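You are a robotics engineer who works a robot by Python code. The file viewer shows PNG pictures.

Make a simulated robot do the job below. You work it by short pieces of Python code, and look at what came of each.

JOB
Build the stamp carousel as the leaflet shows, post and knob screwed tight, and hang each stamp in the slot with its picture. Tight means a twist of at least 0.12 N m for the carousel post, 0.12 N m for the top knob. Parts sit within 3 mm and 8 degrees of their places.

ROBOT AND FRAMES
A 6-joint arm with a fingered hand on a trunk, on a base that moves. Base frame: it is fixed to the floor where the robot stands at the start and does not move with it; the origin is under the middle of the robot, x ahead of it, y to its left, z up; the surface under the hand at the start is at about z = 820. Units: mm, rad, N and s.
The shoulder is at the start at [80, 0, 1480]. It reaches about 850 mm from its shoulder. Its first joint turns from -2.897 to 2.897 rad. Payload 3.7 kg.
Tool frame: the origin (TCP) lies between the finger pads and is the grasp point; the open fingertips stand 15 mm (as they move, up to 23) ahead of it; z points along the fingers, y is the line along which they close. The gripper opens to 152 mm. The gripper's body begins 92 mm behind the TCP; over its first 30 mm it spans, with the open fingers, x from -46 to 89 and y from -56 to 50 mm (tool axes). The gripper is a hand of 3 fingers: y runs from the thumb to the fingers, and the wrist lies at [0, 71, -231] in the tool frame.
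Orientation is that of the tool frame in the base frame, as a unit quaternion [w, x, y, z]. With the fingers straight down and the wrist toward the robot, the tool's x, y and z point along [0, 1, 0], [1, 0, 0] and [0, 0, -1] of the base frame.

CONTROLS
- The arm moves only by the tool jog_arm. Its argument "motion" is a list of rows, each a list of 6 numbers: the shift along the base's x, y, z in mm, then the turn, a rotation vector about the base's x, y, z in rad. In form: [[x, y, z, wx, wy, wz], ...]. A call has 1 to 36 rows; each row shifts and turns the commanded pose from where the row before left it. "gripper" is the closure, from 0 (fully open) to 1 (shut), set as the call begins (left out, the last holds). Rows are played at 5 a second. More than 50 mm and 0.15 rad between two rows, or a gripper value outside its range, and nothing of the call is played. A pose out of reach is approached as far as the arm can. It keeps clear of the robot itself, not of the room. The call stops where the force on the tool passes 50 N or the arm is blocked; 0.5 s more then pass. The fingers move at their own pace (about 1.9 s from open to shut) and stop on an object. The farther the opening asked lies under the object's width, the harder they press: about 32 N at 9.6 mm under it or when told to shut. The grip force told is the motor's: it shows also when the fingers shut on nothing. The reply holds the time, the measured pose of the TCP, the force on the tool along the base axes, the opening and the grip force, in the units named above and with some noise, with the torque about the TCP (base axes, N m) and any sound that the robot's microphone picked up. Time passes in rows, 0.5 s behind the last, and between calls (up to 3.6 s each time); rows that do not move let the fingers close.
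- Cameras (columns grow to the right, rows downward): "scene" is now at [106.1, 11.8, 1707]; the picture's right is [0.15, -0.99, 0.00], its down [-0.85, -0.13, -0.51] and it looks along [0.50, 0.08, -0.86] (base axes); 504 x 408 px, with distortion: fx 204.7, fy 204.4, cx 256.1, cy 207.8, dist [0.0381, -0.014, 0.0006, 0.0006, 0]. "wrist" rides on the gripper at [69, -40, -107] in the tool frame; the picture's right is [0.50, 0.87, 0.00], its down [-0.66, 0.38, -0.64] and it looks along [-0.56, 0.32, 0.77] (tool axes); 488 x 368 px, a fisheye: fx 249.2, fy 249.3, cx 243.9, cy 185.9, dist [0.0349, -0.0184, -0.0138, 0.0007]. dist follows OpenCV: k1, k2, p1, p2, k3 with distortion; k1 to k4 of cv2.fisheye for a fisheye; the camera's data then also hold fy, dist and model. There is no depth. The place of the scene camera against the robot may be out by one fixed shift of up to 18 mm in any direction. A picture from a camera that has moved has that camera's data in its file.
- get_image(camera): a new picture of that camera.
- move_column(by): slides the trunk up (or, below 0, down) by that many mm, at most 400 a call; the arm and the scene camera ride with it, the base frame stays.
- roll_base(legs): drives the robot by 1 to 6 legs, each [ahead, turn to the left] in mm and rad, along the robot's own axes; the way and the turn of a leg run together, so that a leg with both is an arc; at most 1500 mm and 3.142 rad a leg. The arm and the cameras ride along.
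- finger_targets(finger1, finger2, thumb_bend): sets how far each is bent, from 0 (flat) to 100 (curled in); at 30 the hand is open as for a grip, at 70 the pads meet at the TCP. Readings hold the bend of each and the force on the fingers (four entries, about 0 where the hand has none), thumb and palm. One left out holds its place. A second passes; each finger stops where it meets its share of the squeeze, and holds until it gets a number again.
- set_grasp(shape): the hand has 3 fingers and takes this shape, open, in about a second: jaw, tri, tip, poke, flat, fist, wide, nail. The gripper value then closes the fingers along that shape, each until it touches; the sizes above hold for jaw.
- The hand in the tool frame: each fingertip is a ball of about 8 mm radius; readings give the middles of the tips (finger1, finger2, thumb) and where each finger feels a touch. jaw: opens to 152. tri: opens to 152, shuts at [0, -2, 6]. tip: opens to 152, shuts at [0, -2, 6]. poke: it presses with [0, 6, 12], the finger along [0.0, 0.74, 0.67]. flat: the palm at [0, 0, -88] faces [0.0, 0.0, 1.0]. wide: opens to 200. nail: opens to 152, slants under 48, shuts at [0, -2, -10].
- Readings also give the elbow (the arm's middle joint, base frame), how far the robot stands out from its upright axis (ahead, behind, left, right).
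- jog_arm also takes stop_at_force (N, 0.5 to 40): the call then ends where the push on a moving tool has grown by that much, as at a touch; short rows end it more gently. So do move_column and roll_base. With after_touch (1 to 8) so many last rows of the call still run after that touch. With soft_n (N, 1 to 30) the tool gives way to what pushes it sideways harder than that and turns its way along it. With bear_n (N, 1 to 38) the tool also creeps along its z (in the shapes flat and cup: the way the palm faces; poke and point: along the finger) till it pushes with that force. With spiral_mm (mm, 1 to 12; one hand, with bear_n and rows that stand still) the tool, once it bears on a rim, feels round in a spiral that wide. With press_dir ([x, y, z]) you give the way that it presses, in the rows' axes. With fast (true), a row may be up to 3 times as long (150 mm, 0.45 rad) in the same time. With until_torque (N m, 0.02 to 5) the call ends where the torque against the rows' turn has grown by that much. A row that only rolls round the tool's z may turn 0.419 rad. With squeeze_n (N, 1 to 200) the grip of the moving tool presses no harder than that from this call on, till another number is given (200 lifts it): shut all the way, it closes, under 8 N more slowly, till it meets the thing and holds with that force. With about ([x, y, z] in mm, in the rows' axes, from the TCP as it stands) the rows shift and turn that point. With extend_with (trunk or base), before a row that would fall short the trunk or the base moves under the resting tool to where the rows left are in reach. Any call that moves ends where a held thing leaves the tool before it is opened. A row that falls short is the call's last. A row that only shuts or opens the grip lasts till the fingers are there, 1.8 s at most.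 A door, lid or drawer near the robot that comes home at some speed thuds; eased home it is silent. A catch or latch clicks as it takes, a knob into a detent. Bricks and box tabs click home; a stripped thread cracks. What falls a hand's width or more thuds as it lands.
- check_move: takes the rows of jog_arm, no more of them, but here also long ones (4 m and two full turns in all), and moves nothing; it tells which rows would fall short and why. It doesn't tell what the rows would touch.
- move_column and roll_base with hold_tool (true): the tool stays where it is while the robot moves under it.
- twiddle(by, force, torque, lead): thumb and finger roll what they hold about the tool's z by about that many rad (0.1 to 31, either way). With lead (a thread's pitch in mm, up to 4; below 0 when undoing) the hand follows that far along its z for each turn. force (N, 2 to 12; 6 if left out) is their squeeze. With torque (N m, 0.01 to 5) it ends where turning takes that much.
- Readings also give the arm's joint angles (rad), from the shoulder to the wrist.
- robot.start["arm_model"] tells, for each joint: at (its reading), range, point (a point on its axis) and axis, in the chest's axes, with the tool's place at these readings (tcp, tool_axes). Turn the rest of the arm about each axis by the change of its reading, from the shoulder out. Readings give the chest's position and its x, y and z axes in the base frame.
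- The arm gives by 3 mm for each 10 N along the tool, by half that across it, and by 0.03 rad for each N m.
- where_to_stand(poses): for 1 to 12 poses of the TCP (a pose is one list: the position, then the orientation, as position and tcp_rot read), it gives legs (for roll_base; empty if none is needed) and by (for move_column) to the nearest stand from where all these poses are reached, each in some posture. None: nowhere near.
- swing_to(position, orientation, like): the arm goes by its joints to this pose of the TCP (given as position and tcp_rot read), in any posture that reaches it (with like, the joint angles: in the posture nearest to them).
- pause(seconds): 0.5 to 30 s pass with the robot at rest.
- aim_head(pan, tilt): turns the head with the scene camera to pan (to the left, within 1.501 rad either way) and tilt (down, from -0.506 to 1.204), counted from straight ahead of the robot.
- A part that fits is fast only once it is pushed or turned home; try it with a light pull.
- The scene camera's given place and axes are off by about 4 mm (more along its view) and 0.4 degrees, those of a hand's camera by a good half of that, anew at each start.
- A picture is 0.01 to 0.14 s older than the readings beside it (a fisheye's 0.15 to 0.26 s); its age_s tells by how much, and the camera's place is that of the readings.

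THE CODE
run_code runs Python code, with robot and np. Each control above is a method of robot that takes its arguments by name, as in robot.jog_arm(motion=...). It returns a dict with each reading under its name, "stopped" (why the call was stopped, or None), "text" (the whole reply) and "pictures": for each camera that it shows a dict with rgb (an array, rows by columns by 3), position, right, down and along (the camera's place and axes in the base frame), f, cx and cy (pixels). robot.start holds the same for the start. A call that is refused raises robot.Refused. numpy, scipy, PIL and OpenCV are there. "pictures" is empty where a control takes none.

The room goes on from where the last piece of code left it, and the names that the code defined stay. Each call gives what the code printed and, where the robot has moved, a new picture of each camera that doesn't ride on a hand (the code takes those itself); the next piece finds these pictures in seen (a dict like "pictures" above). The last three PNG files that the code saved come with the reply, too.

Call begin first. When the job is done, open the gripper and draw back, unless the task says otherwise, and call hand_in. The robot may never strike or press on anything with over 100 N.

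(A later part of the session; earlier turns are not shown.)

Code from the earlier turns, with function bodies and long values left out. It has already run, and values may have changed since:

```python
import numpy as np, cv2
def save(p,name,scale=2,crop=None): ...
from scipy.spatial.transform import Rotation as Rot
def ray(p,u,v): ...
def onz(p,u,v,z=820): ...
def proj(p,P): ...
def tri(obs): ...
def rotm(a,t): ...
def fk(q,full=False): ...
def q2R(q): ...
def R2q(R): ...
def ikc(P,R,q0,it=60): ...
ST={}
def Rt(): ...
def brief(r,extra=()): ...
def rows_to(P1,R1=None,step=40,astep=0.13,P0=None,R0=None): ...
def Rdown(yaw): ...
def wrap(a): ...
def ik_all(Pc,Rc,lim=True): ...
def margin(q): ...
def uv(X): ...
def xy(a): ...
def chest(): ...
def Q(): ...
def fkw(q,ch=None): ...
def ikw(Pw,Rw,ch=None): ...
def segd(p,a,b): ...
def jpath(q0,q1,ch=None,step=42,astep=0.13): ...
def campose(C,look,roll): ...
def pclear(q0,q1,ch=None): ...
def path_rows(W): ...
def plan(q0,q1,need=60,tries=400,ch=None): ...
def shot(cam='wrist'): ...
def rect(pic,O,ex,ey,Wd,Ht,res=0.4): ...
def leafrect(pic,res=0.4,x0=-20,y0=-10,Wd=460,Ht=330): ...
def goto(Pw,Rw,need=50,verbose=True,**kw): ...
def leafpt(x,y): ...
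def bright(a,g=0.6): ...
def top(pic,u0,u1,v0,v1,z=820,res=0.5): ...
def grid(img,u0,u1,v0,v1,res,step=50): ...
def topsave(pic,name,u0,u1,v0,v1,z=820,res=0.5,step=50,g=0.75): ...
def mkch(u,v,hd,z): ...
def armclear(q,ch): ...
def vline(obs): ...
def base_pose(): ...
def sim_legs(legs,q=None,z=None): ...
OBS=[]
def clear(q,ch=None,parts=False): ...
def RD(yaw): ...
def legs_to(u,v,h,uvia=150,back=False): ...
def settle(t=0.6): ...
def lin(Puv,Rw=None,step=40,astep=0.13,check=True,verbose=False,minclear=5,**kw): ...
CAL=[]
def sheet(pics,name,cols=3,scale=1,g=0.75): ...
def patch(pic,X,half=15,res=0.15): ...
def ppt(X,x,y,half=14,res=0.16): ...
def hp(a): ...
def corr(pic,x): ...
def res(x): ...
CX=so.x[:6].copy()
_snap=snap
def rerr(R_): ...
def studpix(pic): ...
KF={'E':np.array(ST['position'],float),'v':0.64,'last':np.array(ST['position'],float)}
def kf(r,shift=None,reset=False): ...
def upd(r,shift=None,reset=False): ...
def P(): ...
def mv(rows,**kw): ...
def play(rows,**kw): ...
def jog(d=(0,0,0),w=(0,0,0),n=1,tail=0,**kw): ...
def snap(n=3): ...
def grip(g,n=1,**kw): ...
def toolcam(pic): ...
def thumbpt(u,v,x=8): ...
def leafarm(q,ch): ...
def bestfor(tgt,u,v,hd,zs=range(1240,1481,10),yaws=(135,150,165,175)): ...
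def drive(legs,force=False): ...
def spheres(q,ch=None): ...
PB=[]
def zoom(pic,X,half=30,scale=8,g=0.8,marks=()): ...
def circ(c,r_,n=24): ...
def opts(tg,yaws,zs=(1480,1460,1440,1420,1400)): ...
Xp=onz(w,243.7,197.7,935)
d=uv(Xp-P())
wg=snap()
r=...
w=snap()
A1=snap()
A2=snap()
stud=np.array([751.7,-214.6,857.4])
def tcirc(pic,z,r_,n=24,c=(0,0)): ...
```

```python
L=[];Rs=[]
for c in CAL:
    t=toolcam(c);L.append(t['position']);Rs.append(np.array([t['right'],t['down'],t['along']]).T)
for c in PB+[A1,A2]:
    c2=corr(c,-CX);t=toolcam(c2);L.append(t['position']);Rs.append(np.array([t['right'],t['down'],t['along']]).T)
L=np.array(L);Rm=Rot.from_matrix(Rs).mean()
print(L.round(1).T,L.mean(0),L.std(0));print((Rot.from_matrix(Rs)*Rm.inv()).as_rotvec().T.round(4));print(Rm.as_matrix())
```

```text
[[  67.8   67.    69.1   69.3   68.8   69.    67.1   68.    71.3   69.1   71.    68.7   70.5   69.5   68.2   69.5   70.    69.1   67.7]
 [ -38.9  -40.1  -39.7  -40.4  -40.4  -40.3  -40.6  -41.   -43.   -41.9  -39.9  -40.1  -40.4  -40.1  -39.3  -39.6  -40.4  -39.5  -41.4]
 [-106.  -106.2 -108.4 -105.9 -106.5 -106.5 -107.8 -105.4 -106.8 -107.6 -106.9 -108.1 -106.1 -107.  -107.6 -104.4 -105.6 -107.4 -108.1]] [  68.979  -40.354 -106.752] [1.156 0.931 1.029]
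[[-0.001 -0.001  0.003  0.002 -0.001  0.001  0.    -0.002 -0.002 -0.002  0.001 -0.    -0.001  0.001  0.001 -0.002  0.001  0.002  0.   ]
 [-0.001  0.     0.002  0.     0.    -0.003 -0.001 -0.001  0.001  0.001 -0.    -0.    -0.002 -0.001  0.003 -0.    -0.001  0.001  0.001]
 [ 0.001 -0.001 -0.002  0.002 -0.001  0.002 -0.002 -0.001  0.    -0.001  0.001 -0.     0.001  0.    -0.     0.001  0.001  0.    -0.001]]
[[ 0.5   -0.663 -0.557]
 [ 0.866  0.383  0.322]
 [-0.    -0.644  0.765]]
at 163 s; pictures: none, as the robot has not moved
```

```python
MP=np.array([69,-40.1,-107.]);MR=Rm.as_matrix()
def snap(n=3):
    o=_snap(n);Rc=np.array([o['right'],o['down'],o['along']]).T
    R_=Rot.from_matrix([Rc@MR.T,Rt()]).mean().as_matrix()
    m=o['position']-R_@MP
    if np.linalg.norm(m-KF.get('lastc',np.zeros(3)))>0.35 and np.linalg.norm(m-KF['E'])<5:
        g=KF['v']/(KF['v']+0.64);KF['E']=KF['E']+g*(m-KF['E']);KF['v']*=1-g
    KF['lastc']=m
    o['P']=P();o['R']=R_;o['position']=P()+R_@MP;o['right'],o['down'],o['along']=(R_@MR).T
    return corr(o,CX)
def camdirs():
    a=Rt()@MR[:,2];a[2]=0;a/=np.linalg.norm(a);return uv(a),uv(Rt()@MR[:,0])
def touch(dz,f=2,step=1.0,tail=0):
    n=int(np.ceil(abs(dz)/step));out=None
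    while n>0:
        k=min(n,36);n-=k
        out=mv([[0,0,np.sign(dz)*step,0,0,0]]*k,stop_at_force=f)
        if out['stopped']: break
    return out
fw,rt=camdirs();print(fw,rt)
lin(np.r_[stud[:2],955]+fw*6,RD(135));settle();print(uv(P()),rerr(RD(135)))
B0=snap()
r=touch(-22,2.0);print(r['text']);print(uv(P()))
r=settle(1.0);brief(r,['mean force']);B1=snap();print(uv(P()))
sheet([zoom(a,(241,105),45,8,g=0.6,marks=[circ(stud,4),tcirc(a,84,9.3)]) for a in (B0,B1)],'a.png',2,g=1)
```

```text
[0.268 0.963 0.   ] [-0.965  0.261 -0.006]
[ 754.116 -208.794  955.023] [ 0.     0.006 -0.   ]
time_s: 169.2
position: [780.6, -45.9, 938.3]
tcp_rot: [-0.003, -0.478, 0.879, 0.001]
force: [0.0, 0.4, 1.0]
torque: [0.0, 0.02, 0.03]
grip_width: 18.7
grip_force: 15.7
shape: tip
bend: [66.0, 66.0, 66.0]
finger forces: [13.6, 14.5, 0.0, 0.0, 13.6, 0.0]
fingertips: [[13.6, 8.3, 4.4], [-13.6, 8.7, 4.6], [0.3, -15.0, 5.5]]
touch: [[9.3, 5.1, 5.4], [-9.4, 5.2, 5.6], [0.0, -10.5, 4.5]]
joint angles: [0.113, 0.063, 0.0, 1.752, -0.492, -1.323, -2.347]
elbow: [467.8, -65.7, 1139.3]
joints allow a turn about the tool's z of: [1.222, -0.524]
trunk travel left (down, up): [-839.0, 1.0]
robot x, y, heading: [338.3, -104.8, 0.33]
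stands out: [492.0, 268.0, 304.0, 304.0]
chest position: [336.2, -102.7, 1477.8]
chest axes: [[0.9448, 0.3277, 0.0], [-0.3277, 0.9448, 0.0], [0.0, 0.0, 1.0]]
head pan, tilt: [0.152, 1.038]
stopped in row 20: the force on the tool changed by as much as was asked; the commanded pose now lies on the row's line, as far along as the tool got
[ 753.636 -208.509  938.3  ]
t 170.2 pos [780.2, -46.7, 938.9] F [-0.2, 0.3, 0.2] T [0.02, 0.0, 0.01] w 18.7 gf 16.1 q [0.115, 0.059, 0.0, 1.756, -0.492, -1.323, -2.347]   ('mean force', [0.13, 0.43, 0.31])
[ 753.464 -209.615  938.184]
at 170 s; pictures: scene, a.png
```

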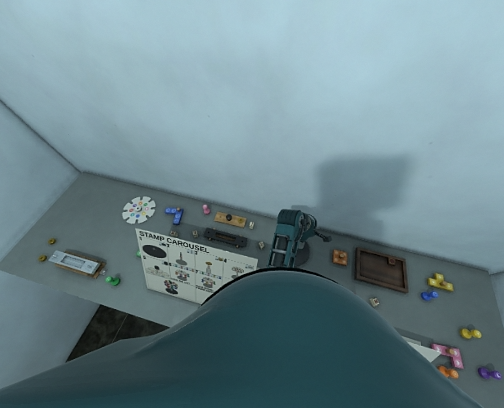

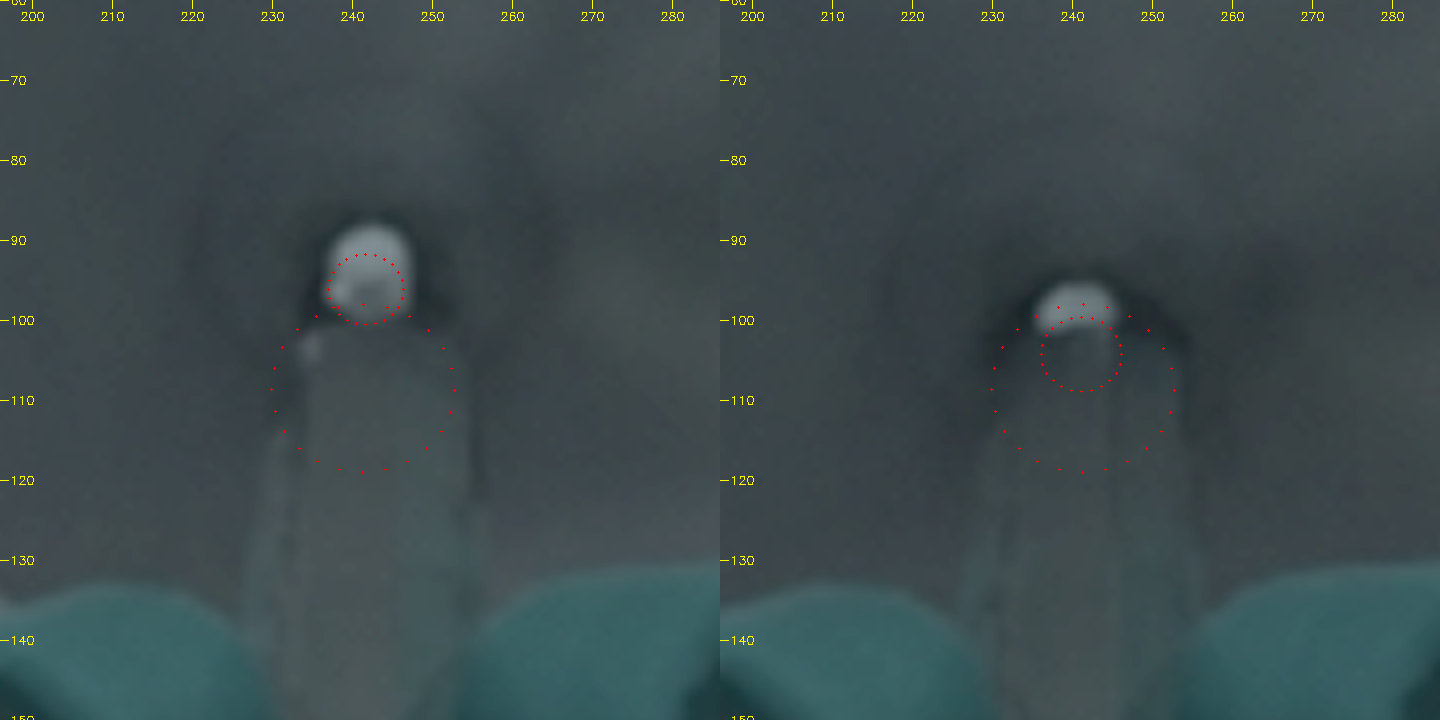

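```python
jog([0,0,5]);jog(-fw*5.3-rt*1.8);settle();print(uv(P()));B0=snap()
r=touch(-14,2.0,step=0.7);brief(r);print(uv(P()))
r=settle(1.0);brief(r,['mean force']);B1=snap();print(uv(P()))
sheet([zoom(a,(241,105),45,8,g=0.6,marks=[circ(stud,4),tcirc(a,82,9.3)]) for a in (B0,B1)],'a.png',2,g=1)
```

```text
[ 753.639 -214.676  943.575]
t 176.1 pos [780.8, -52.0, 932.1] F [0.8, -0.3, -0.4] T [0.0, -0.04, -0.01] w 17.8 gf 15.9 q [0.131, 0.056, 0.0, 1.735, -0.489, -1.293, -2.349] STOP stopped in row 18: the force on the tool changed by as much as was asked; the commanded pose now lies on the row's line, as far along as the tool got
[ 752.553 -214.515  932.1  ]
t 177.1 pos [781.0, -52.1, 932.1] F [-2.4, 0.6, -0.7] T [-0.01, 0.04, -0.01] w 17.7 gf 15.7 q [0.133, 0.059, 0.0, 1.731, -0.487, -1.293, -2.351]   ('mean force', [-1.86, 1.05, 0.51])
[ 752.686 -214.939  931.868]
at 177 s; pictures: scene, a.png
```

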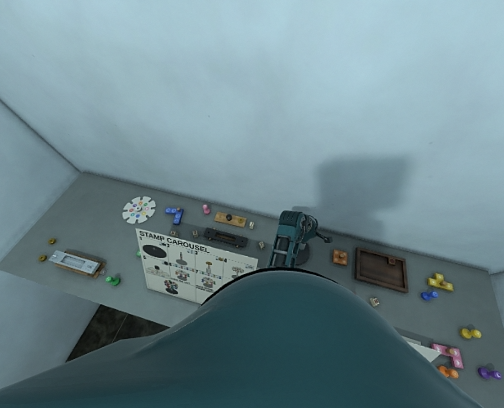

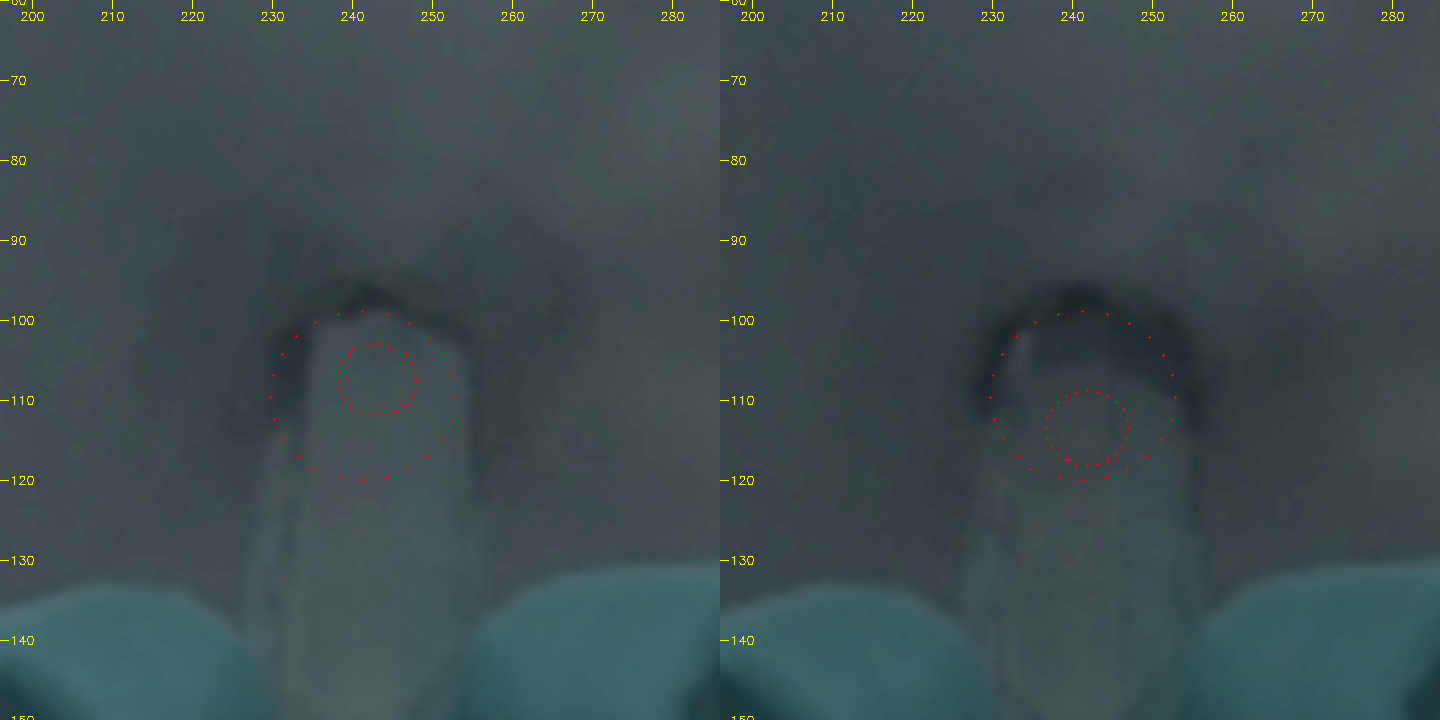

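```python
r=jog([-0.8,0.7,0],tail=4);brief(r,['mean force','fingertips'])
print(rerr(RD(135)))
Z0=uv(P())[2];B0=snap()
r=upd(robot.twiddle(by=6.3,force=6,torque=0.08,lead=1.25),reset=True);print(r['text'])
B1=snap()
sheet([B0['rgb'][60:300,120:360],B1['rgb'][60:300,120:360]],'a.png',2,3)
```

```text
t 178.6 pos [780.9, -52.0, 932.3] F [-0.8, -0.5, -2.6] T [0.0, -0.01, -0.03] w 17.8 gf 16.2 q [0.131, 0.056, 0.0, 1.735, -0.489, -1.295, -2.351]   ('mean force', [-0.86, -0.02, -2.26]) ('fingertips', [[13.6, 8.3, 4.4], [-13.6, 8.7, 4.6], [0.0, -15.0, 6.3]])
[-0.     0.008 -0.002]
time_s: 228.7
position: [779.3, -51.4, 931.0]
tcp_rot: [0.002, -0.465, 0.885, 0.004]
force: [-0.6, 0.1, -0.6]
mean force: [-0.08, 0.29, -0.46]
torque: [0.0, -0.03, 0.01]
grip_width: 25.9
grip_force: 0.1
shape: tip
bend: [63.0, 63.0, 63.0]
finger forces: [0.1, 0.0, 0.0, 0.0, 0.0, 0.0]
fingertips: [[18.6, 11.3, 6.3], [-18.5, 10.0, 5.7], [0.1, -21.4, 5.9]]
joint angles: [0.129, 0.051, 0.0, 1.737, -0.496, -1.299, -2.316]
elbow: [463.7, -67.2, 1140.1]
trunk travel left (down, up): [-839.0, 1.0]
robot x, y, heading: [338.3, -104.8, 0.33]
stands out: [487.0, 268.0, 304.0, 304.0]
chest position: [337.9, -103.3, 1479.3]
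chest axes: [[0.9448, 0.3277, 0.0], [-0.3277, 0.9448, 0.0], [0.0, 0.0, 1.0]]
head pan, tilt: [0.152, 1.038]
fingers rolled: 6.301
strokes: 7
at 229 s; pictures: scene, a.png
```

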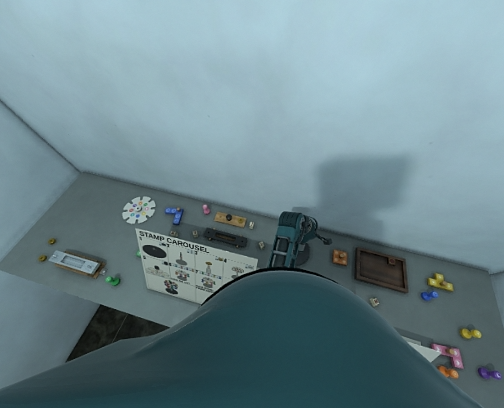

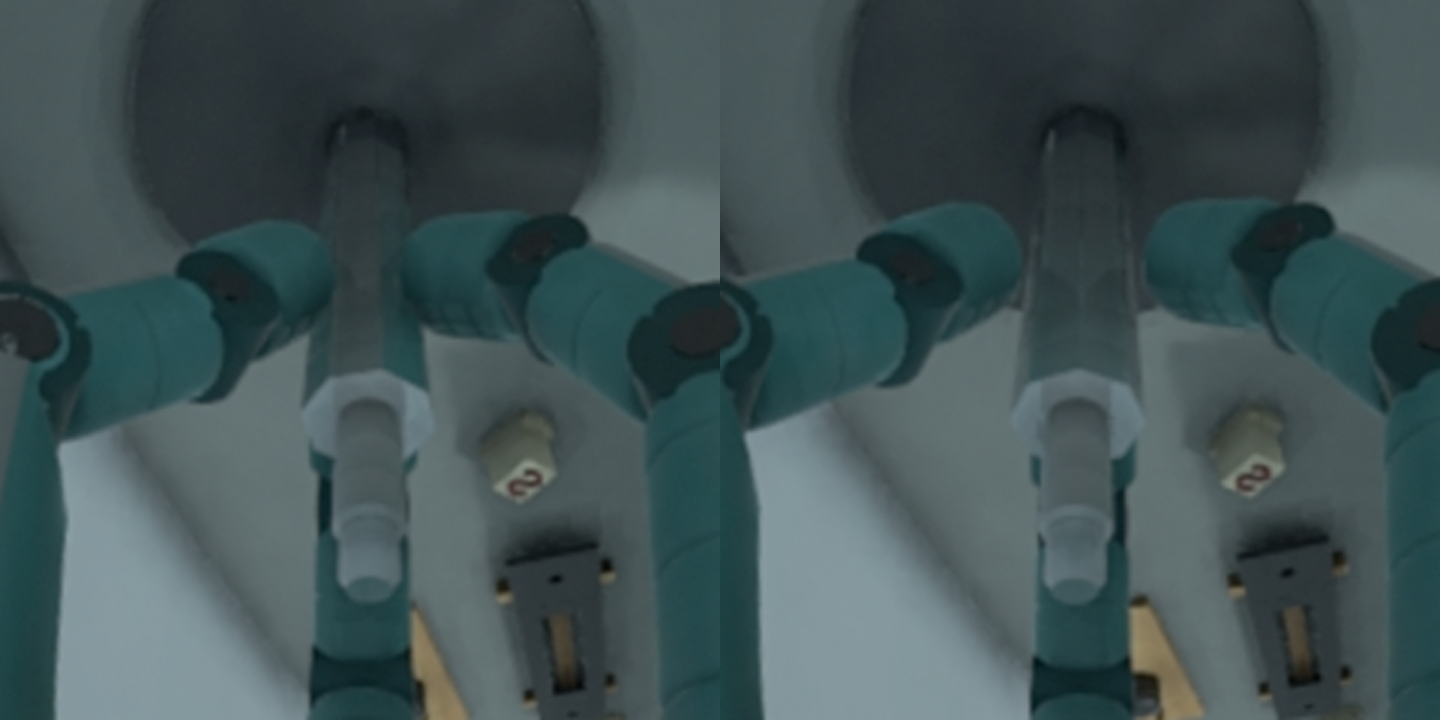

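```python
def tw(**kw):
    r=upd(robot.twiddle(**kw),reset=True)
    t=r['text'];print(uv(P()),r['grip_width'],r.get('mean force'),t[t.index('head pan'):].split('\n',1)[1]);return r
r=tw(by=19,force=6,torque=0.08,lead=1.25)
B2=snap()
sheet([B1['rgb'][60:300,120:360],B2['rgb'][60:300,120:360]],'a.png',2,3)
```

```text
[ 750.611 -213.076  927.2  ] 26.0 [-0.04, 0.04, -0.65] fingers rolled: 9.25
strokes: 9
at 295 s; pictures: scene, a.png
```

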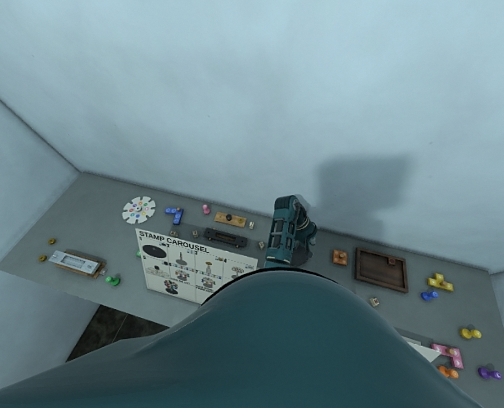

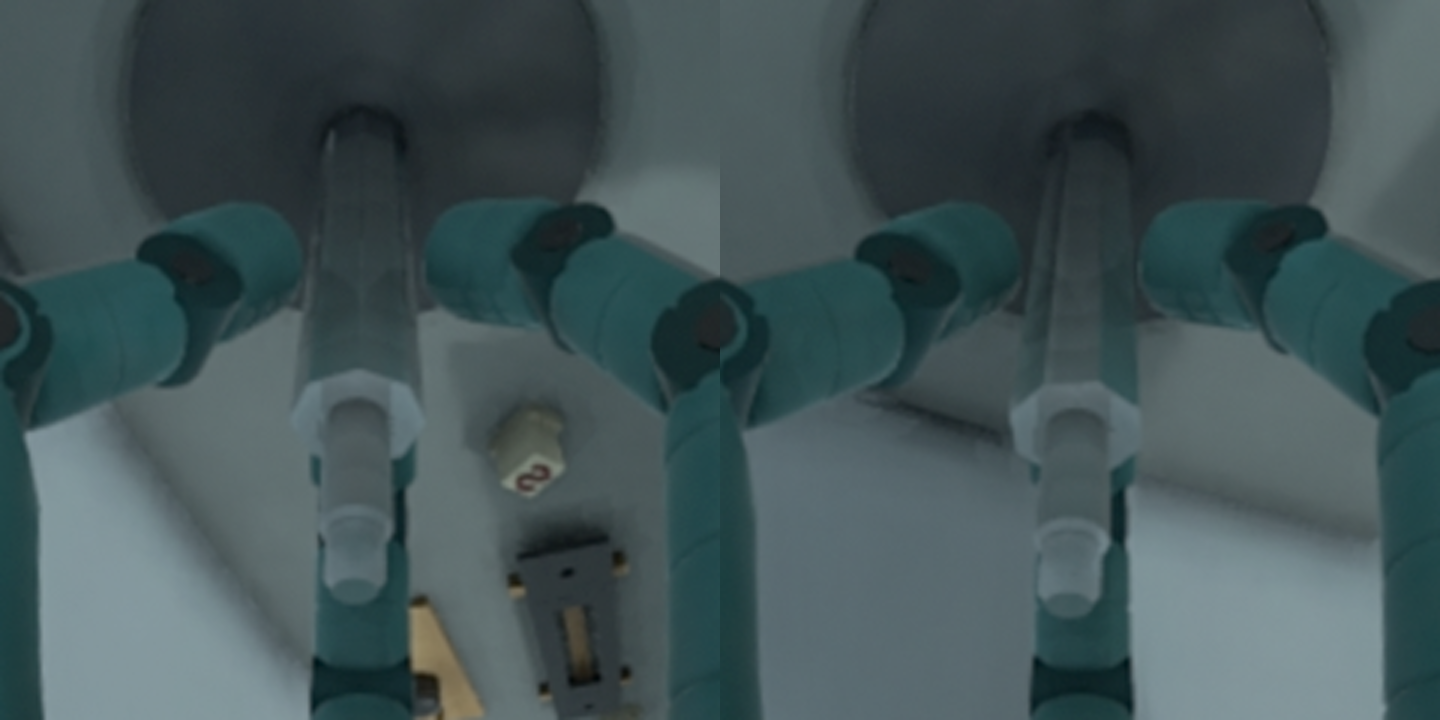

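```python
print(r['text']);print(r['stopped'],r.keys())
def yawof(R_=None):
    y=uv((Rt() if R_ is None else R_)[:,1]);return np.degrees(np.arctan2(y[1],y[0]))%360
print(yawof(),uv(Rt()[:,2]),clear(Q(),parts=True))
```

```text
time_s: 295.0
position: [778.6, -51.0, 927.2]
tcp_rot: [0.008, -0.039, 0.999, -0.006]
force: [0.1, 0.3, 0.7]
mean force: [-0.04, 0.04, -0.65]
torque: [0.01, 0.02, 0.0]
grip_width: 26.0
grip_force: 0.2
shape: tip
bend: [63.0, 63.0, 62.0]
finger forces: [0.1, 0.1, 0.0, 0.0, 0.0, 0.1]
fingertips: [[17.9, 10.0, 7.2], [-18.4, 9.8, 6.1], [-0.1, -22.0, 6.7]]
joint angles: [0.065, 0.215, 0.0, 1.504, -0.719, -1.796, -1.513]
elbow: [515.0, -48.5, 1153.0]
trunk travel left (down, up): [-839.0, 1.0]
robot x, y, heading: [338.3, -104.8, 0.33]
stands out: [499.0, 268.0, 304.0, 304.0]
chest position: [338.0, -103.3, 1479.3]
chest axes: [[0.9448, 0.3277, 0.0], [-0.3277, 0.9448, 0.0], [0.0, 0.0, 1.0]]
head pan, tilt: [0.152, 1.038]
fingers rolled: 9.25
strokes: 9
None dict_keys(['stopped', 'text', 'time_s', 'position', 'tcp_rot', 'force', 'mean force', 'torque', 'grip_width', 'grip_force', 'shape', 'bend', 'finger forces', 'fingertips', 'joint angles', 'elbow', 'trunk travel left (down, up)', 'robot x, y, heading', 'stands out', 'chest position', 'chest axes', 'head pan, tilt', 'fingers rolled', 'strokes', 'pictures'])
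82.36566250149446 [ 0.014 -0.015 -1.   ] {'back': 87.4, 'side': 777.1, 'table': 92.2, 'leaf': 44.7, 'self': 122.9}
at 295 s; pictures: none, as the robot has not moved
```

```python
def axz(pic,u,v,c):
    # height at which the ray passes nearest to the vertical axis at c, and the side miss
    d=uv(ray(pic,u,v));o=uv(pic['position']);t=(np.array(c[:2])-o[:2])@d[:2]/(d[:2]@d[:2]);X=o+t*d
    return round(X[2],1),(X[:2]-c[:2]).round(1)
PC=np.array([751.6,-214.2])
print(axz(B0,120+369/3,60+589/3,PC),axz(B1,120+355/3,60+591/3,PC),axz(B2,120+(1069-720)/3,60+605/3,PC))
grip(1-34/152)
lin([*PC,928],RD(138),astep=0.1,minclear=15);settle();print(uv(P()),rerr(RD(138)))
B3=snap()
r=tw(by=19,force=6,torque=0.08,lead=1.25)
B4=snap();print(yawof(),uv(Rt()[:,2]))
sheet([B3['rgb'][60:300,120:360],B4['rgb'][60:300,120:360]],'a.png',2,3)
```

```text
(np.float64(986.6), array([-0.8,  0.2])) (np.float64(984.8), array([-0.4,  0.1])) (np.float64(983.5), array([-0.2,  0.6]))
[ 751.405 -214.004  928.269] [0. 0. 0.]
[ 750.688 -214.626  923.7  ] 27.0 [-0.16, 0.12, -0.19] fingers rolled: 7.156
strokes: 9
86.6198073101323 [ 0.028  0.    -1.   ]
at 362 s; pictures: scene, a.png
```

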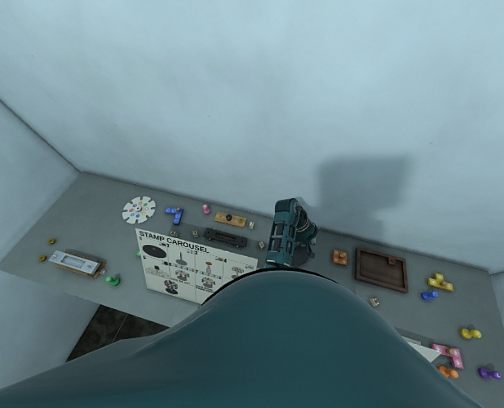

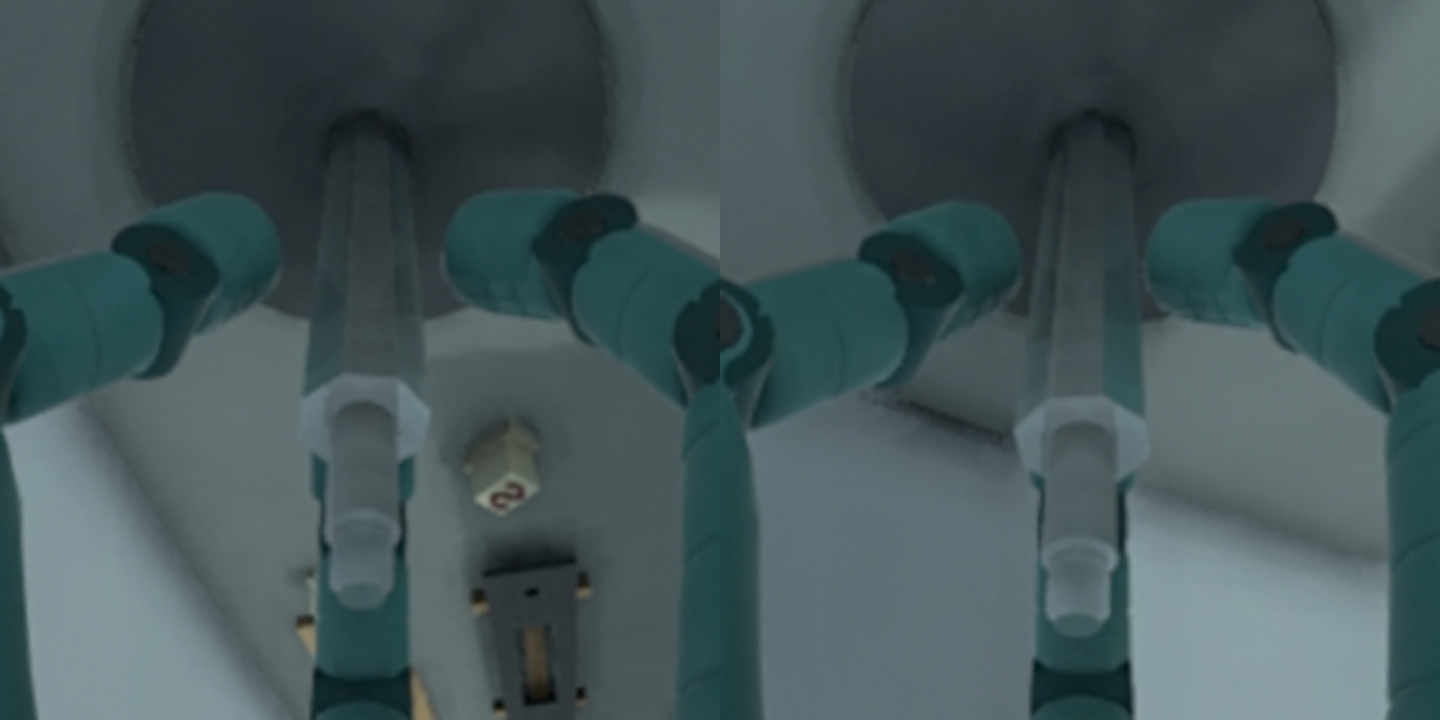

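```python
print(axz(B3,240.3,258.3,PC),axz(B4,239,267.3,PC))
grip(1-34/152)
lin([*PC,926],RD(158),astep=0.12,minclear=15);settle();print(uv(P()),rerr(RD(158)),Q())
def mtorque(n=4):
    T=[];F=[]
    for i in range(n):
        r=settle(0.5);T.append(r['torque']);F.append(r['mean force'])
    return uv(np.mean(T,0)),uv(np.mean(F,0))
print('free',mtorque())
S0=snap()
def stroke(ang=1.2,sq=12,tq=0.1,lead=1.25,da=0.08):
    r=grip(1.0,2,squeeze_n=sq);y0=yawof();n=int(round(ang/da))
    r=mv([[0,0,-lead*da/6.283,0,0,-da]]*n,until_torque=tq)
    T,F=mtorque(3)
    print('turned %.0f deg'%(y0-yawof()),'w',r['grip_width'],'T',T,'F',F,'at',uv(P()),r['stopped'] or '')
    return r
r=stroke();print(r['text'])
S1=snap()
```

```text
(np.float64(983.3), array([-0.5,  0.1])) (np.float64(981.6), array([-0.2,  0.4]))
[ 751.926 -213.958  926.577] [-0.005 -0.003  0.004] [ 0.202  0.003  0.     1.772 -0.218 -1.105 -2.812]
free (array([0.001, 0.002, 0.   ]), array([-0.093,  0.068,  0.002]))
turned 69 deg w 14.6 T [-0.049  0.01   0.017] F [ 1.06  -2.801 -0.237] at [ 751.841 -214.073  926.03 ] 
time_s: 372.6
position: [780.7, -52.2, 925.9]
tcp_rot: [0.002, -0.102, 0.995, -0.002]
force: [2.1, -2.9, -0.3]
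torque: [-0.06, 0.03, -0.03]
grip_width: 14.6
grip_force: 12.2
shape: tip
bend: [66.0, 66.0, 67.0]
finger forces: [10.4, 10.4, 0.0, 0.0, 13.1, 0.0]
fingertips: [[14.4, 8.3, 5.7], [-14.1, 8.5, 5.3], [-0.6, -14.8, 5.8]]
touch: [[9.5, 6.3, 6.5], [-9.1, 5.0, 6.1], [-0.1, -9.0, 6.2]]
joint angles: [0.07, 0.197, 0.0, 1.527, -0.712, -1.726, -1.623]
elbow: [509.4, -49.3, 1151.8]
joints allow a turn about the tool's z of: [0.524, -1.222]
trunk travel left (down, up): [-839.0, 1.0]
robot x, y, heading: [338.3, -104.9, 0.33]
stands out: [496.0, 268.0, 304.0, 304.0]
chest position: [337.4, -103.9, 1477.7]
chest axes: [[0.9448, 0.3276, -0.0005], [-0.3276, 0.9448, 0.0006], [0.0006, -0.0004, 1.0]]
head pan, tilt: [0.152, 1.038]
at 374 s; pictures: scene
```

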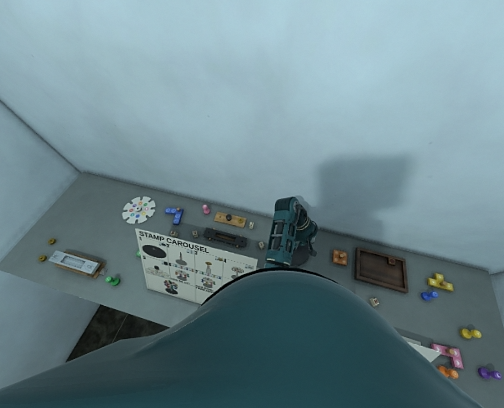

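```python
def tipz(pic):
    return pic
SS=[]
def restart(z,yaw=158,w=32):
    grip(1-w/152);lin([*PC,z],RD(yaw),astep=0.12,minclear=15)
PC=np.array([751.8,-214.6])
for k in range(8):
    restart(925)
    if k%2==0: settle();SS.append(snap())
    r=stroke()
    if r['stopped']: break
sheet([zoom(a,(241,250),30,8) for a in [S0]+SS],'a.png',3,g=1)
```

```text
turned 69 deg w 16.9 T [-0.037  0.018  0.   ] F [ 0.373 -2.286  0.02 ] at [ 752.071 -214.108  924.671] 
turned 24 deg w 17.5 T [ 0.004 -0.028  0.09 ] F [0.118 0.186 0.293] at [ 751.505 -215.108  925.7  ] stopped in row 6: the torque grew by the amount asked; the commanded pose is now the measured one
at 393 s; pictures: scene, a.png
```

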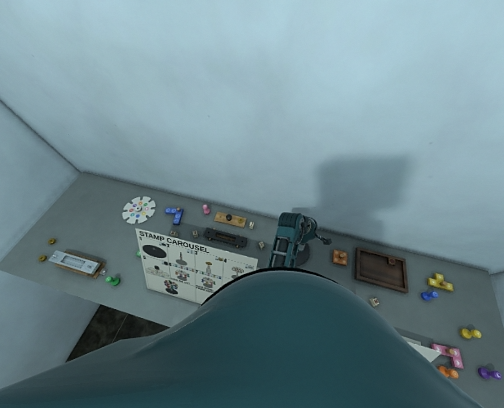

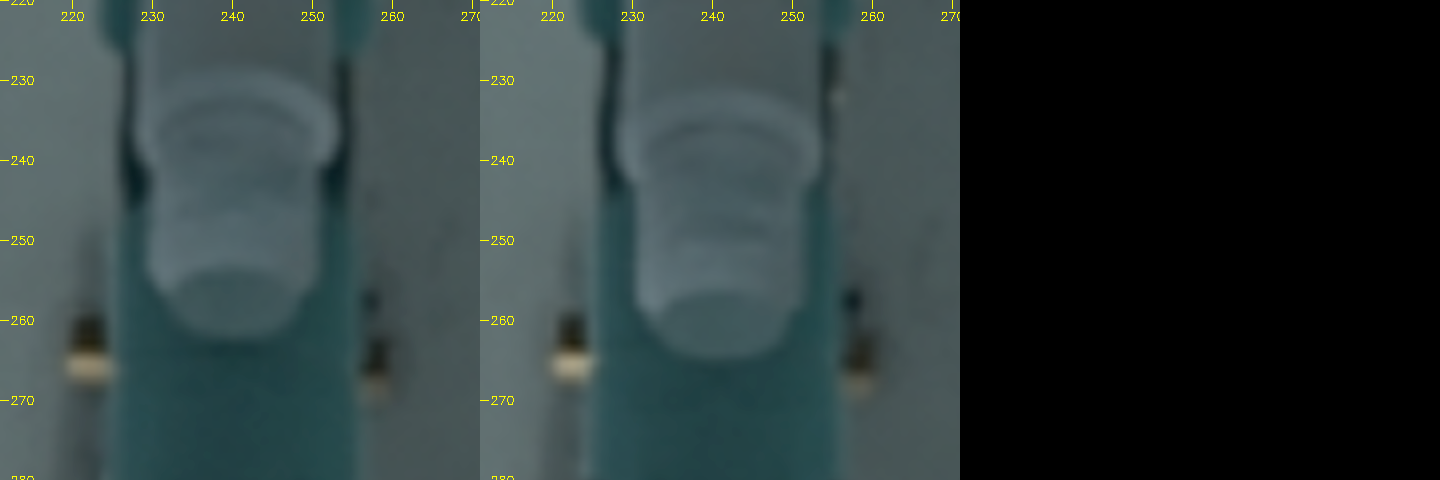

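```python
grip(1.0,2,squeeze_n=25);print(mtorque(4))
for k in range(12):
    r=mv([[0,0,0,0,0,-0.015]]*2)
    T,F=mtorque(5);print(k,round(yawof(),1),'T',T,'F',F,r['stopped'] or '')
    if T[2]>0.22: break
```

```text
(array([ 0.022, -0.017,  0.083]), array([0.244, 0.196, 0.272]))
0 132.4 T [-0.002 -0.008  0.128] F [-0.788 -0.107 -0.024] 
1 130.6 T [-0.004 -0.007  0.138] F [-1.307  0.123  0.066] 
2 129.1 T [0.007 0.003 0.152] F [-1.051 -0.151 -0.044] 
3 127.3 T [-0.008 -0.     0.166] F [-0.8   -0.266  0.024] 
4 125.7 T [-0.015 -0.021  0.168] F [-0.319  0.001 -0.016] 
5 124.0 T [-0.003  0.007  0.194] F [-0.643  0.027  0.162] 
6 122.2 T [0.006 0.007 0.204] F [-0.542 -0.107  0.014] 
7 120.5 T [-0.001  0.013  0.21 ] F [-0.752 -0.037  0.036] 
8 118.9 T [ 0.001 -0.004  0.228] F [-0.748 -0.075  0.002]
at 427 s; pictures: scene
```

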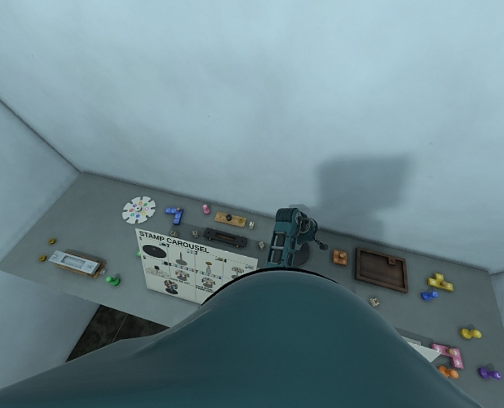

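```python
grip(1-40/152,2);print(mtorque(2))
PP=[]
lin([*PC,960],RD(120),step=15);settle();PP.append(snap())
lin([*PC,1010],RD(120),step=20);settle();PP.append(snap())
for tg,yaw in (([*PC,1015],160),([*PC,1015],90),([PC[0]-25,PC[1]-60,1015],135)):
    lin(tg,RD(yaw),minclear=15);settle();PP.append(snap())
sheet([zoom(a,xy([*PC,965]),45,5,marks=[circ([*PC,951],9.3),circ([*PC,981],3.5)]) for a in PP],'a.png',3,g=1)
```

```text
(array([0.007, 0.009, 0.005]), array([ 0.204,  0.069, -0.055]))
at 441 s; pictures: scene, a.png
```

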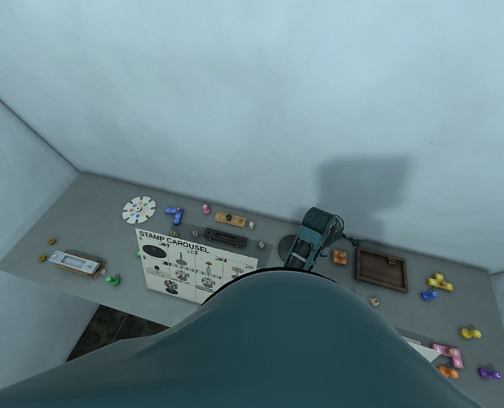

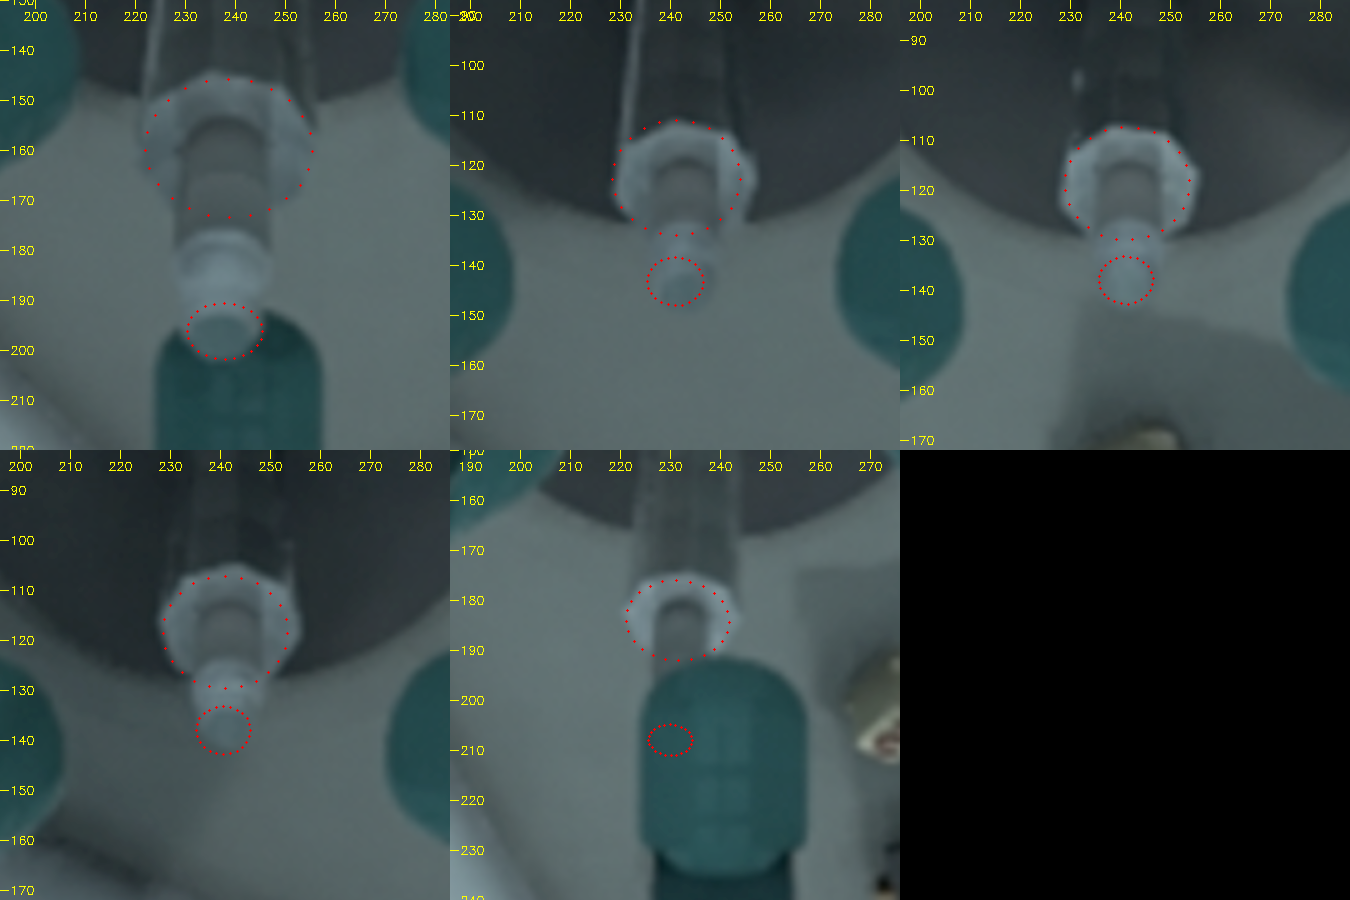

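```python
PC=np.array([751.4,-214.6]);OBS[:]=[(751.4,-214.6,10,981)]
opts([820.6,57.5,844],(110,120,130,150,170,180,190),zs=(1480,1460,1440,1420,1400,1380))
opts([818,116,852],(110,120,130,150,170,180),zs=(1480,1460,1440,1420,1400,1380))
```

```text
[820.6, 57.5, 844] 110 1420: m0.25 q4 0.29 q7 -1.1 leaf 76 back 31 | 1400: m0.44 q4 0.63 q7 -1.2 leaf 22 back 31 | 1380: m0.35 q4 0.78 q7 -1.3 leaf -6 back 31
[820.6, 57.5, 844] 120 1420: m0.57 q4 0.60 q7 -1.3 leaf 35 back 34 | 1400: m0.49 q4 0.77 q7 -1.4 leaf 5 back 34 | 1380: m0.42 q4 0.90 q7 -1.5 leaf -17 back 34
[820.6, 57.5, 844] 130 1440: m0.53 q4 0.57 q7 -1.4 leaf 45 back 31 | 1420: m0.64 q4 0.76 q7 -1.5 leaf 19 back 31 | 1400: m0.56 q4 0.89 q7 -1.6 leaf -3 back 31 | 1380: m0.49 q4 1.00 q7 -1.6 leaf -21 back 31
[820.6, 57.5, 844] 150 1480: m0.30 q4 0.34 q7 -1.5 leaf 67 back 17 | 1460: m0.63 q4 0.67 q7 -1.7 leaf 38 back 17 | 1440: m0.80 q4 0.84 q7 -1.8 leaf 14 back 17 | 1420: m0.80 q4 0.96 q7 -1.9 leaf -4 back 17 | 1400: m0.73 q4 1.07 q7 -1.9 leaf -22 back 17 | 1380: m0.67 q4 1.16 q7 -2.0 leaf -37 back 17
[820.6, 57.5, 844] 170 1480: m0.65 q4 0.69 q7 -2.0 leaf 38 back 10 | 1460: m0.82 q4 0.86 q7 -2.1 leaf 19 back 10 | 1440: m0.82 q4 0.99 q7 -2.2 leaf 0 back 10 | 1420: m0.76 q4 1.10 q7 -2.2 leaf -16 back 10 | 1400: m0.72 q4 1.19 q7 -2.3 leaf -32 back 10 | 1380: m0.68 q4 1.27 q7 -2.3 leaf -42 back 10
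[820.6, 57.5, 844] 180 1480: m0.73 q4 0.76 q7 -2.3 leaf 32 back 9 | 1460: m0.65 q4 0.92 q7 -2.4 leaf 14 back 9 | 1440: m0.59 q4 1.04 q7 -2.4 leaf -3 back 9 | 1420: m0.55 q4 1.14 q7 -2.5 leaf -19 back 9 | 1400: m0.51 q4 1.23 q7 -2.5 leaf -33 back 9 | 1380: m0.47 q4 1.31 q7 -2.5 leaf -40 back 9
[820.6, 57.5, 844] 190 1480: m0.44 q4 0.81 q7 -2.6 leaf 29 back 7 | 1460: m0.38 q4 0.95 q7 -2.6 leaf 11 back 7 | 1440: m0.34 q4 1.07 q7 -2.7 leaf -5 back 7 | 1420: m0.30 q4 1.17 q7 -2.7 leaf -21 back 7 | 1400: m0.28 q4 1.26 q7 -2.7 leaf -33 back 7 | 1380: m0.25 q4 1.34 q7 -2.7 leaf -40 back 7
[818, 116, 852] 110 
[818, 116, 852] 120 1380: m0.48 q4 0.55 q7 -1.3 leaf 27 back 37
[818, 116, 852] 130 1400: m0.52 q4 0.56 q7 -1.4 leaf 35 back 33 | 1380: m0.52 q4 0.73 q7 -1.5 leaf 5 back 33
[818, 116, 852] 150 1440: m0.46 q4 0.50 q7 -1.6 leaf 53 back 20 | 1420: m0.68 q4 0.71 q7 -1.7 leaf 24 back 20 | 1400: m0.73 q4 0.85 q7 -1.8 leaf 4 back 20 | 1380: m0.66 q4 0.96 q7 -1.8 leaf -13 back 20
[818, 116, 852] 170 1460: m0.56 q4 0.59 q7 -1.9 leaf 45 back 12 | 1440: m0.75 q4 0.78 q7 -2.0 leaf 23 back 12 | 1420: m0.88 q4 0.91 q7 -2.1 leaf 3 back 12 | 1400: m0.85 q4 1.02 q7 -2.1 leaf -14 back 12 | 1380: m0.80 q4 1.11 q7 -2.2 leaf -30 back 12
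[818, 116, 852] 180 1480: m0.41 q4 0.44 q7 -2.0 leaf 57 back 11 | 1460: m0.67 q4 0.70 q7 -2.2 leaf 37 back 11 | 1440: m0.76 q4 0.86 q7 -2.2 leaf 16 back 11 | 1420: m0.70 q4 0.98 q7 -2.3 leaf -2 back 11 | 1400: m0.65 q4 1.08 q7 -2.4 leaf -20 back 11 | 1380: m0.61 q4 1.17 q7 -2.4 leaf -36 back 11
at 441 s; pictures: none, as the robot has not moved
```

```python
lin([760,-200,1020],RD(140),minclear=12)
lin([795,-40,1000],RD(155),minclear=12)
lin([812,10,900],RD(160),minclear=10);settle();W0=snap()
grip(1-36/152)
lin([820.6,57.5,900],RD(160),minclear=8);settle();W1=snap()
lin([820.6,57.5,868],RD(160),minclear=8,step=12);settle();W2=snap()
print(uv(P()),Q(),clear(Q(),parts=True),ST['chest position'])
wc=np.array([820.6,57.5,834.5])
sheet([zoom(a,xy(wc),32,8,marks=[circ(wc,13),circ(wc,5.3)]) for a in (W0,W1,W2)],'a.png',3,g=1)
save(bright(W2['rgb'],0.8),'w.png')
```

```text
[821.399  57.398 867.281] [-0.463  0.517  0.     0.791 -0.677 -0.97  -1.911] {'back': 12.8, 'side': 836.4, 'table': 31.4, 'leaf': 46.8, 'self': 198.0, 'o0': 176.8} [337.5, -102.7, 1478.5]
at 449 s; pictures: scene, a.png, w.png
```

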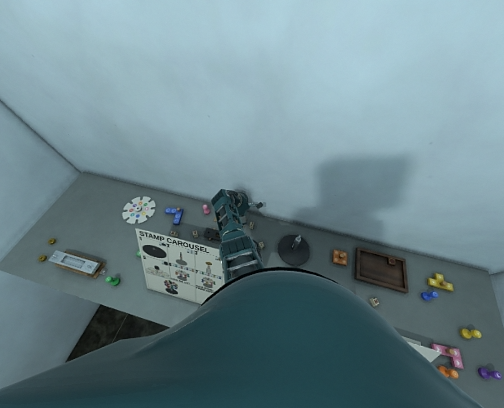

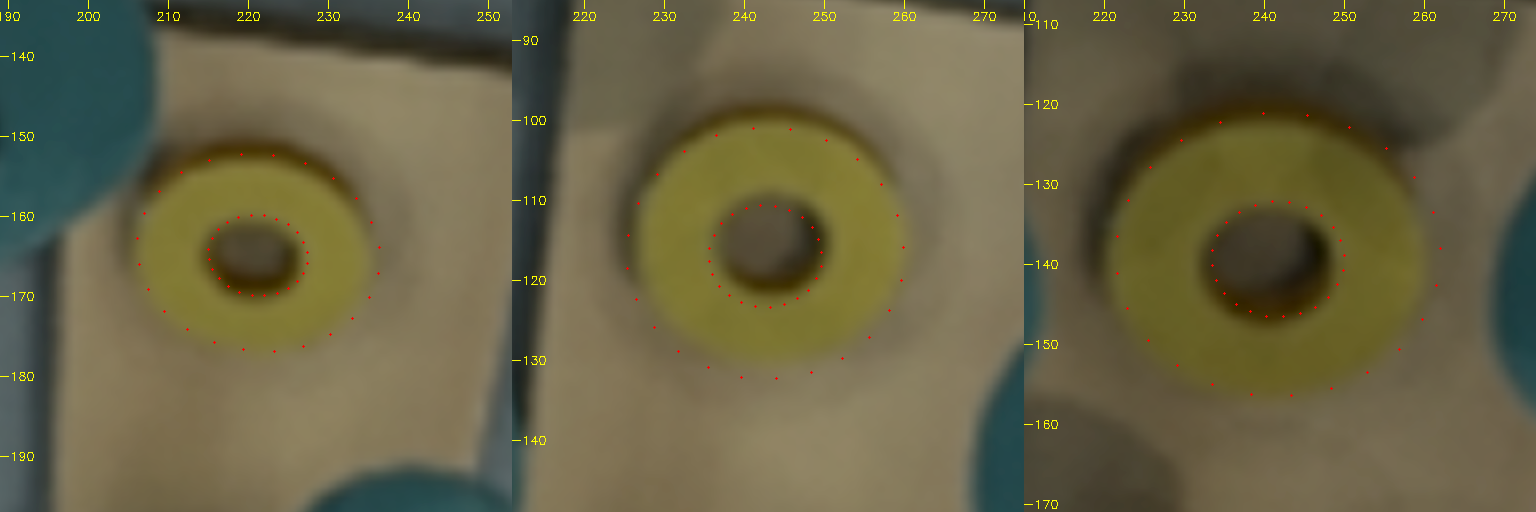

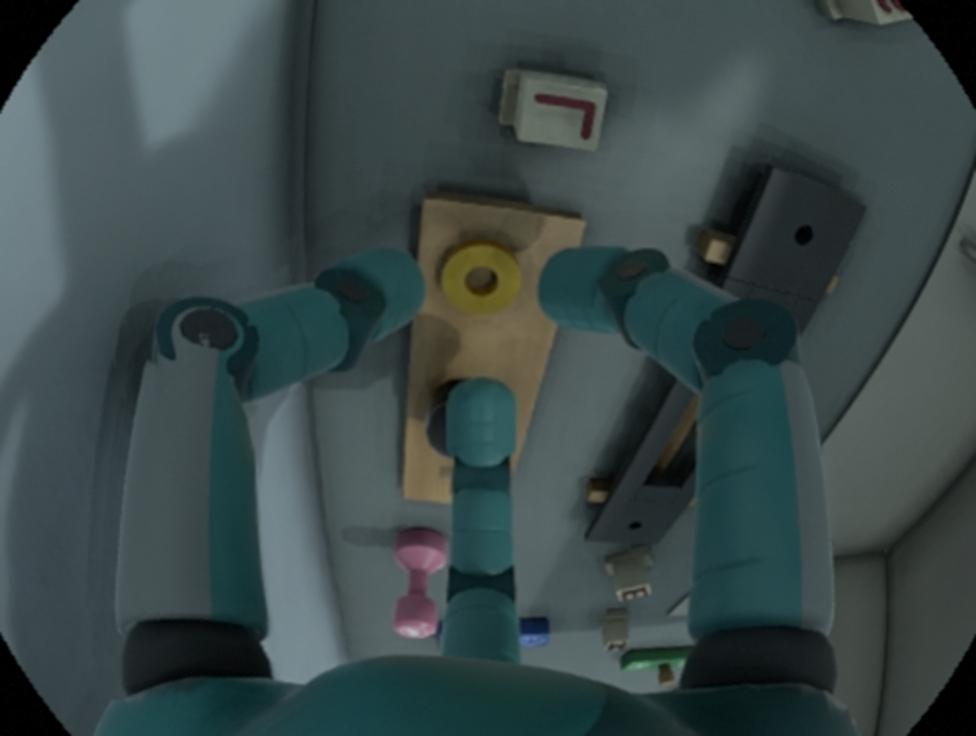

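```python
Xw,e=tri([(W0,220.5,165.4),(W1,243.2,115.3),(W2,240.3,139.7)]);print(uv(Xw),e)
opts([820.8,57.5,831],(118,122,126),zs=(1425,1420,1415,1410,1405))
opts([820.8,57.5,870],(122,),zs=(1425,1420,1415,1410,1405))
# board corners for its height
print(uv(tri([(W2,424/2,198/2),(PB[2],(1104-781)/1.6,129/1.6),(PB[1],206,137.3)])[0]),uv(tri([(W2,584/2,219/2),(PB[2],250,80),(PB[1],244.5,136.3)])[0]))
X,e=tri([(W2,562/2,113/2),(PB[2],(1149-781)/1.6,83/1.6),(PB[1],366/1.6,188/1.6)]);print('L',uv(X),e)
```

```text
[821.381  53.757 840.71 ] [array([-0.2,  0.2]), array([-0.8,  0.4]), array([ 1.2, -0.7])]
[820.8, 57.5, 831] 118 1420: m0.31 q4 0.34 q7 -1.2 leaf 60 back 34 | 1415: m0.43 q4 0.46 q7 -1.2 leaf 44 back 34 | 1410: m0.50 q4 0.54 q7 -1.3 leaf 32 back 34 | 1405: m0.56 q4 0.59 q7 -1.3 leaf 22 back 34
[820.8, 57.5, 831] 122 1425: m0.36 q4 0.39 q7 -1.3 leaf 54 back 34 | 1420: m0.46 q4 0.49 q7 -1.3 leaf 42 back 34 | 1415: m0.52 q4 0.56 q7 -1.3 leaf 31 back 34 | 1410: m0.58 q4 0.62 q7 -1.3 leaf 22 back 34 | 1405: m0.59 q4 0.66 q7 -1.4 leaf 14 back 34
[820.8, 57.5, 831] 126 1425: m0.48 q4 0.51 q7 -1.3 leaf 40 back 34 | 1420: m0.54 q4 0.58 q7 -1.4 leaf 32 back 34 | 1415: m0.60 q4 0.63 q7 -1.4 leaf 23 back 34 | 1410: m0.63 q4 0.68 q7 -1.4 leaf 15 back 34 | 1405: m0.61 q4 0.72 q7 -1.4 leaf 8 back 34
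[820.8, 57.5, 870] 122 1425: m0.50 q4 0.81 q7 -1.4 leaf 27 back 34 | 1420: m0.48 q4 0.84 q7 -1.5 leaf 20 back 34 | 1415: m0.46 q4 0.87 q7 -1.5 leaf 15 back 34 | 1410: m0.45 q4 0.90 q7 -1.5 leaf 9 back 34 | 1405: m0.43 q4 0.93 q7 -1.5 leaf 3 back 34
[842.191  34.341 828.597] [792.1    33.71  827.325]
L [810.87   -0.027 844.534] [array([-0.5,  0.1]), array([-0.5, -0.3]), array([0.6, 0.2])]
at 449 s; pictures: none, as the robot has not moved
```

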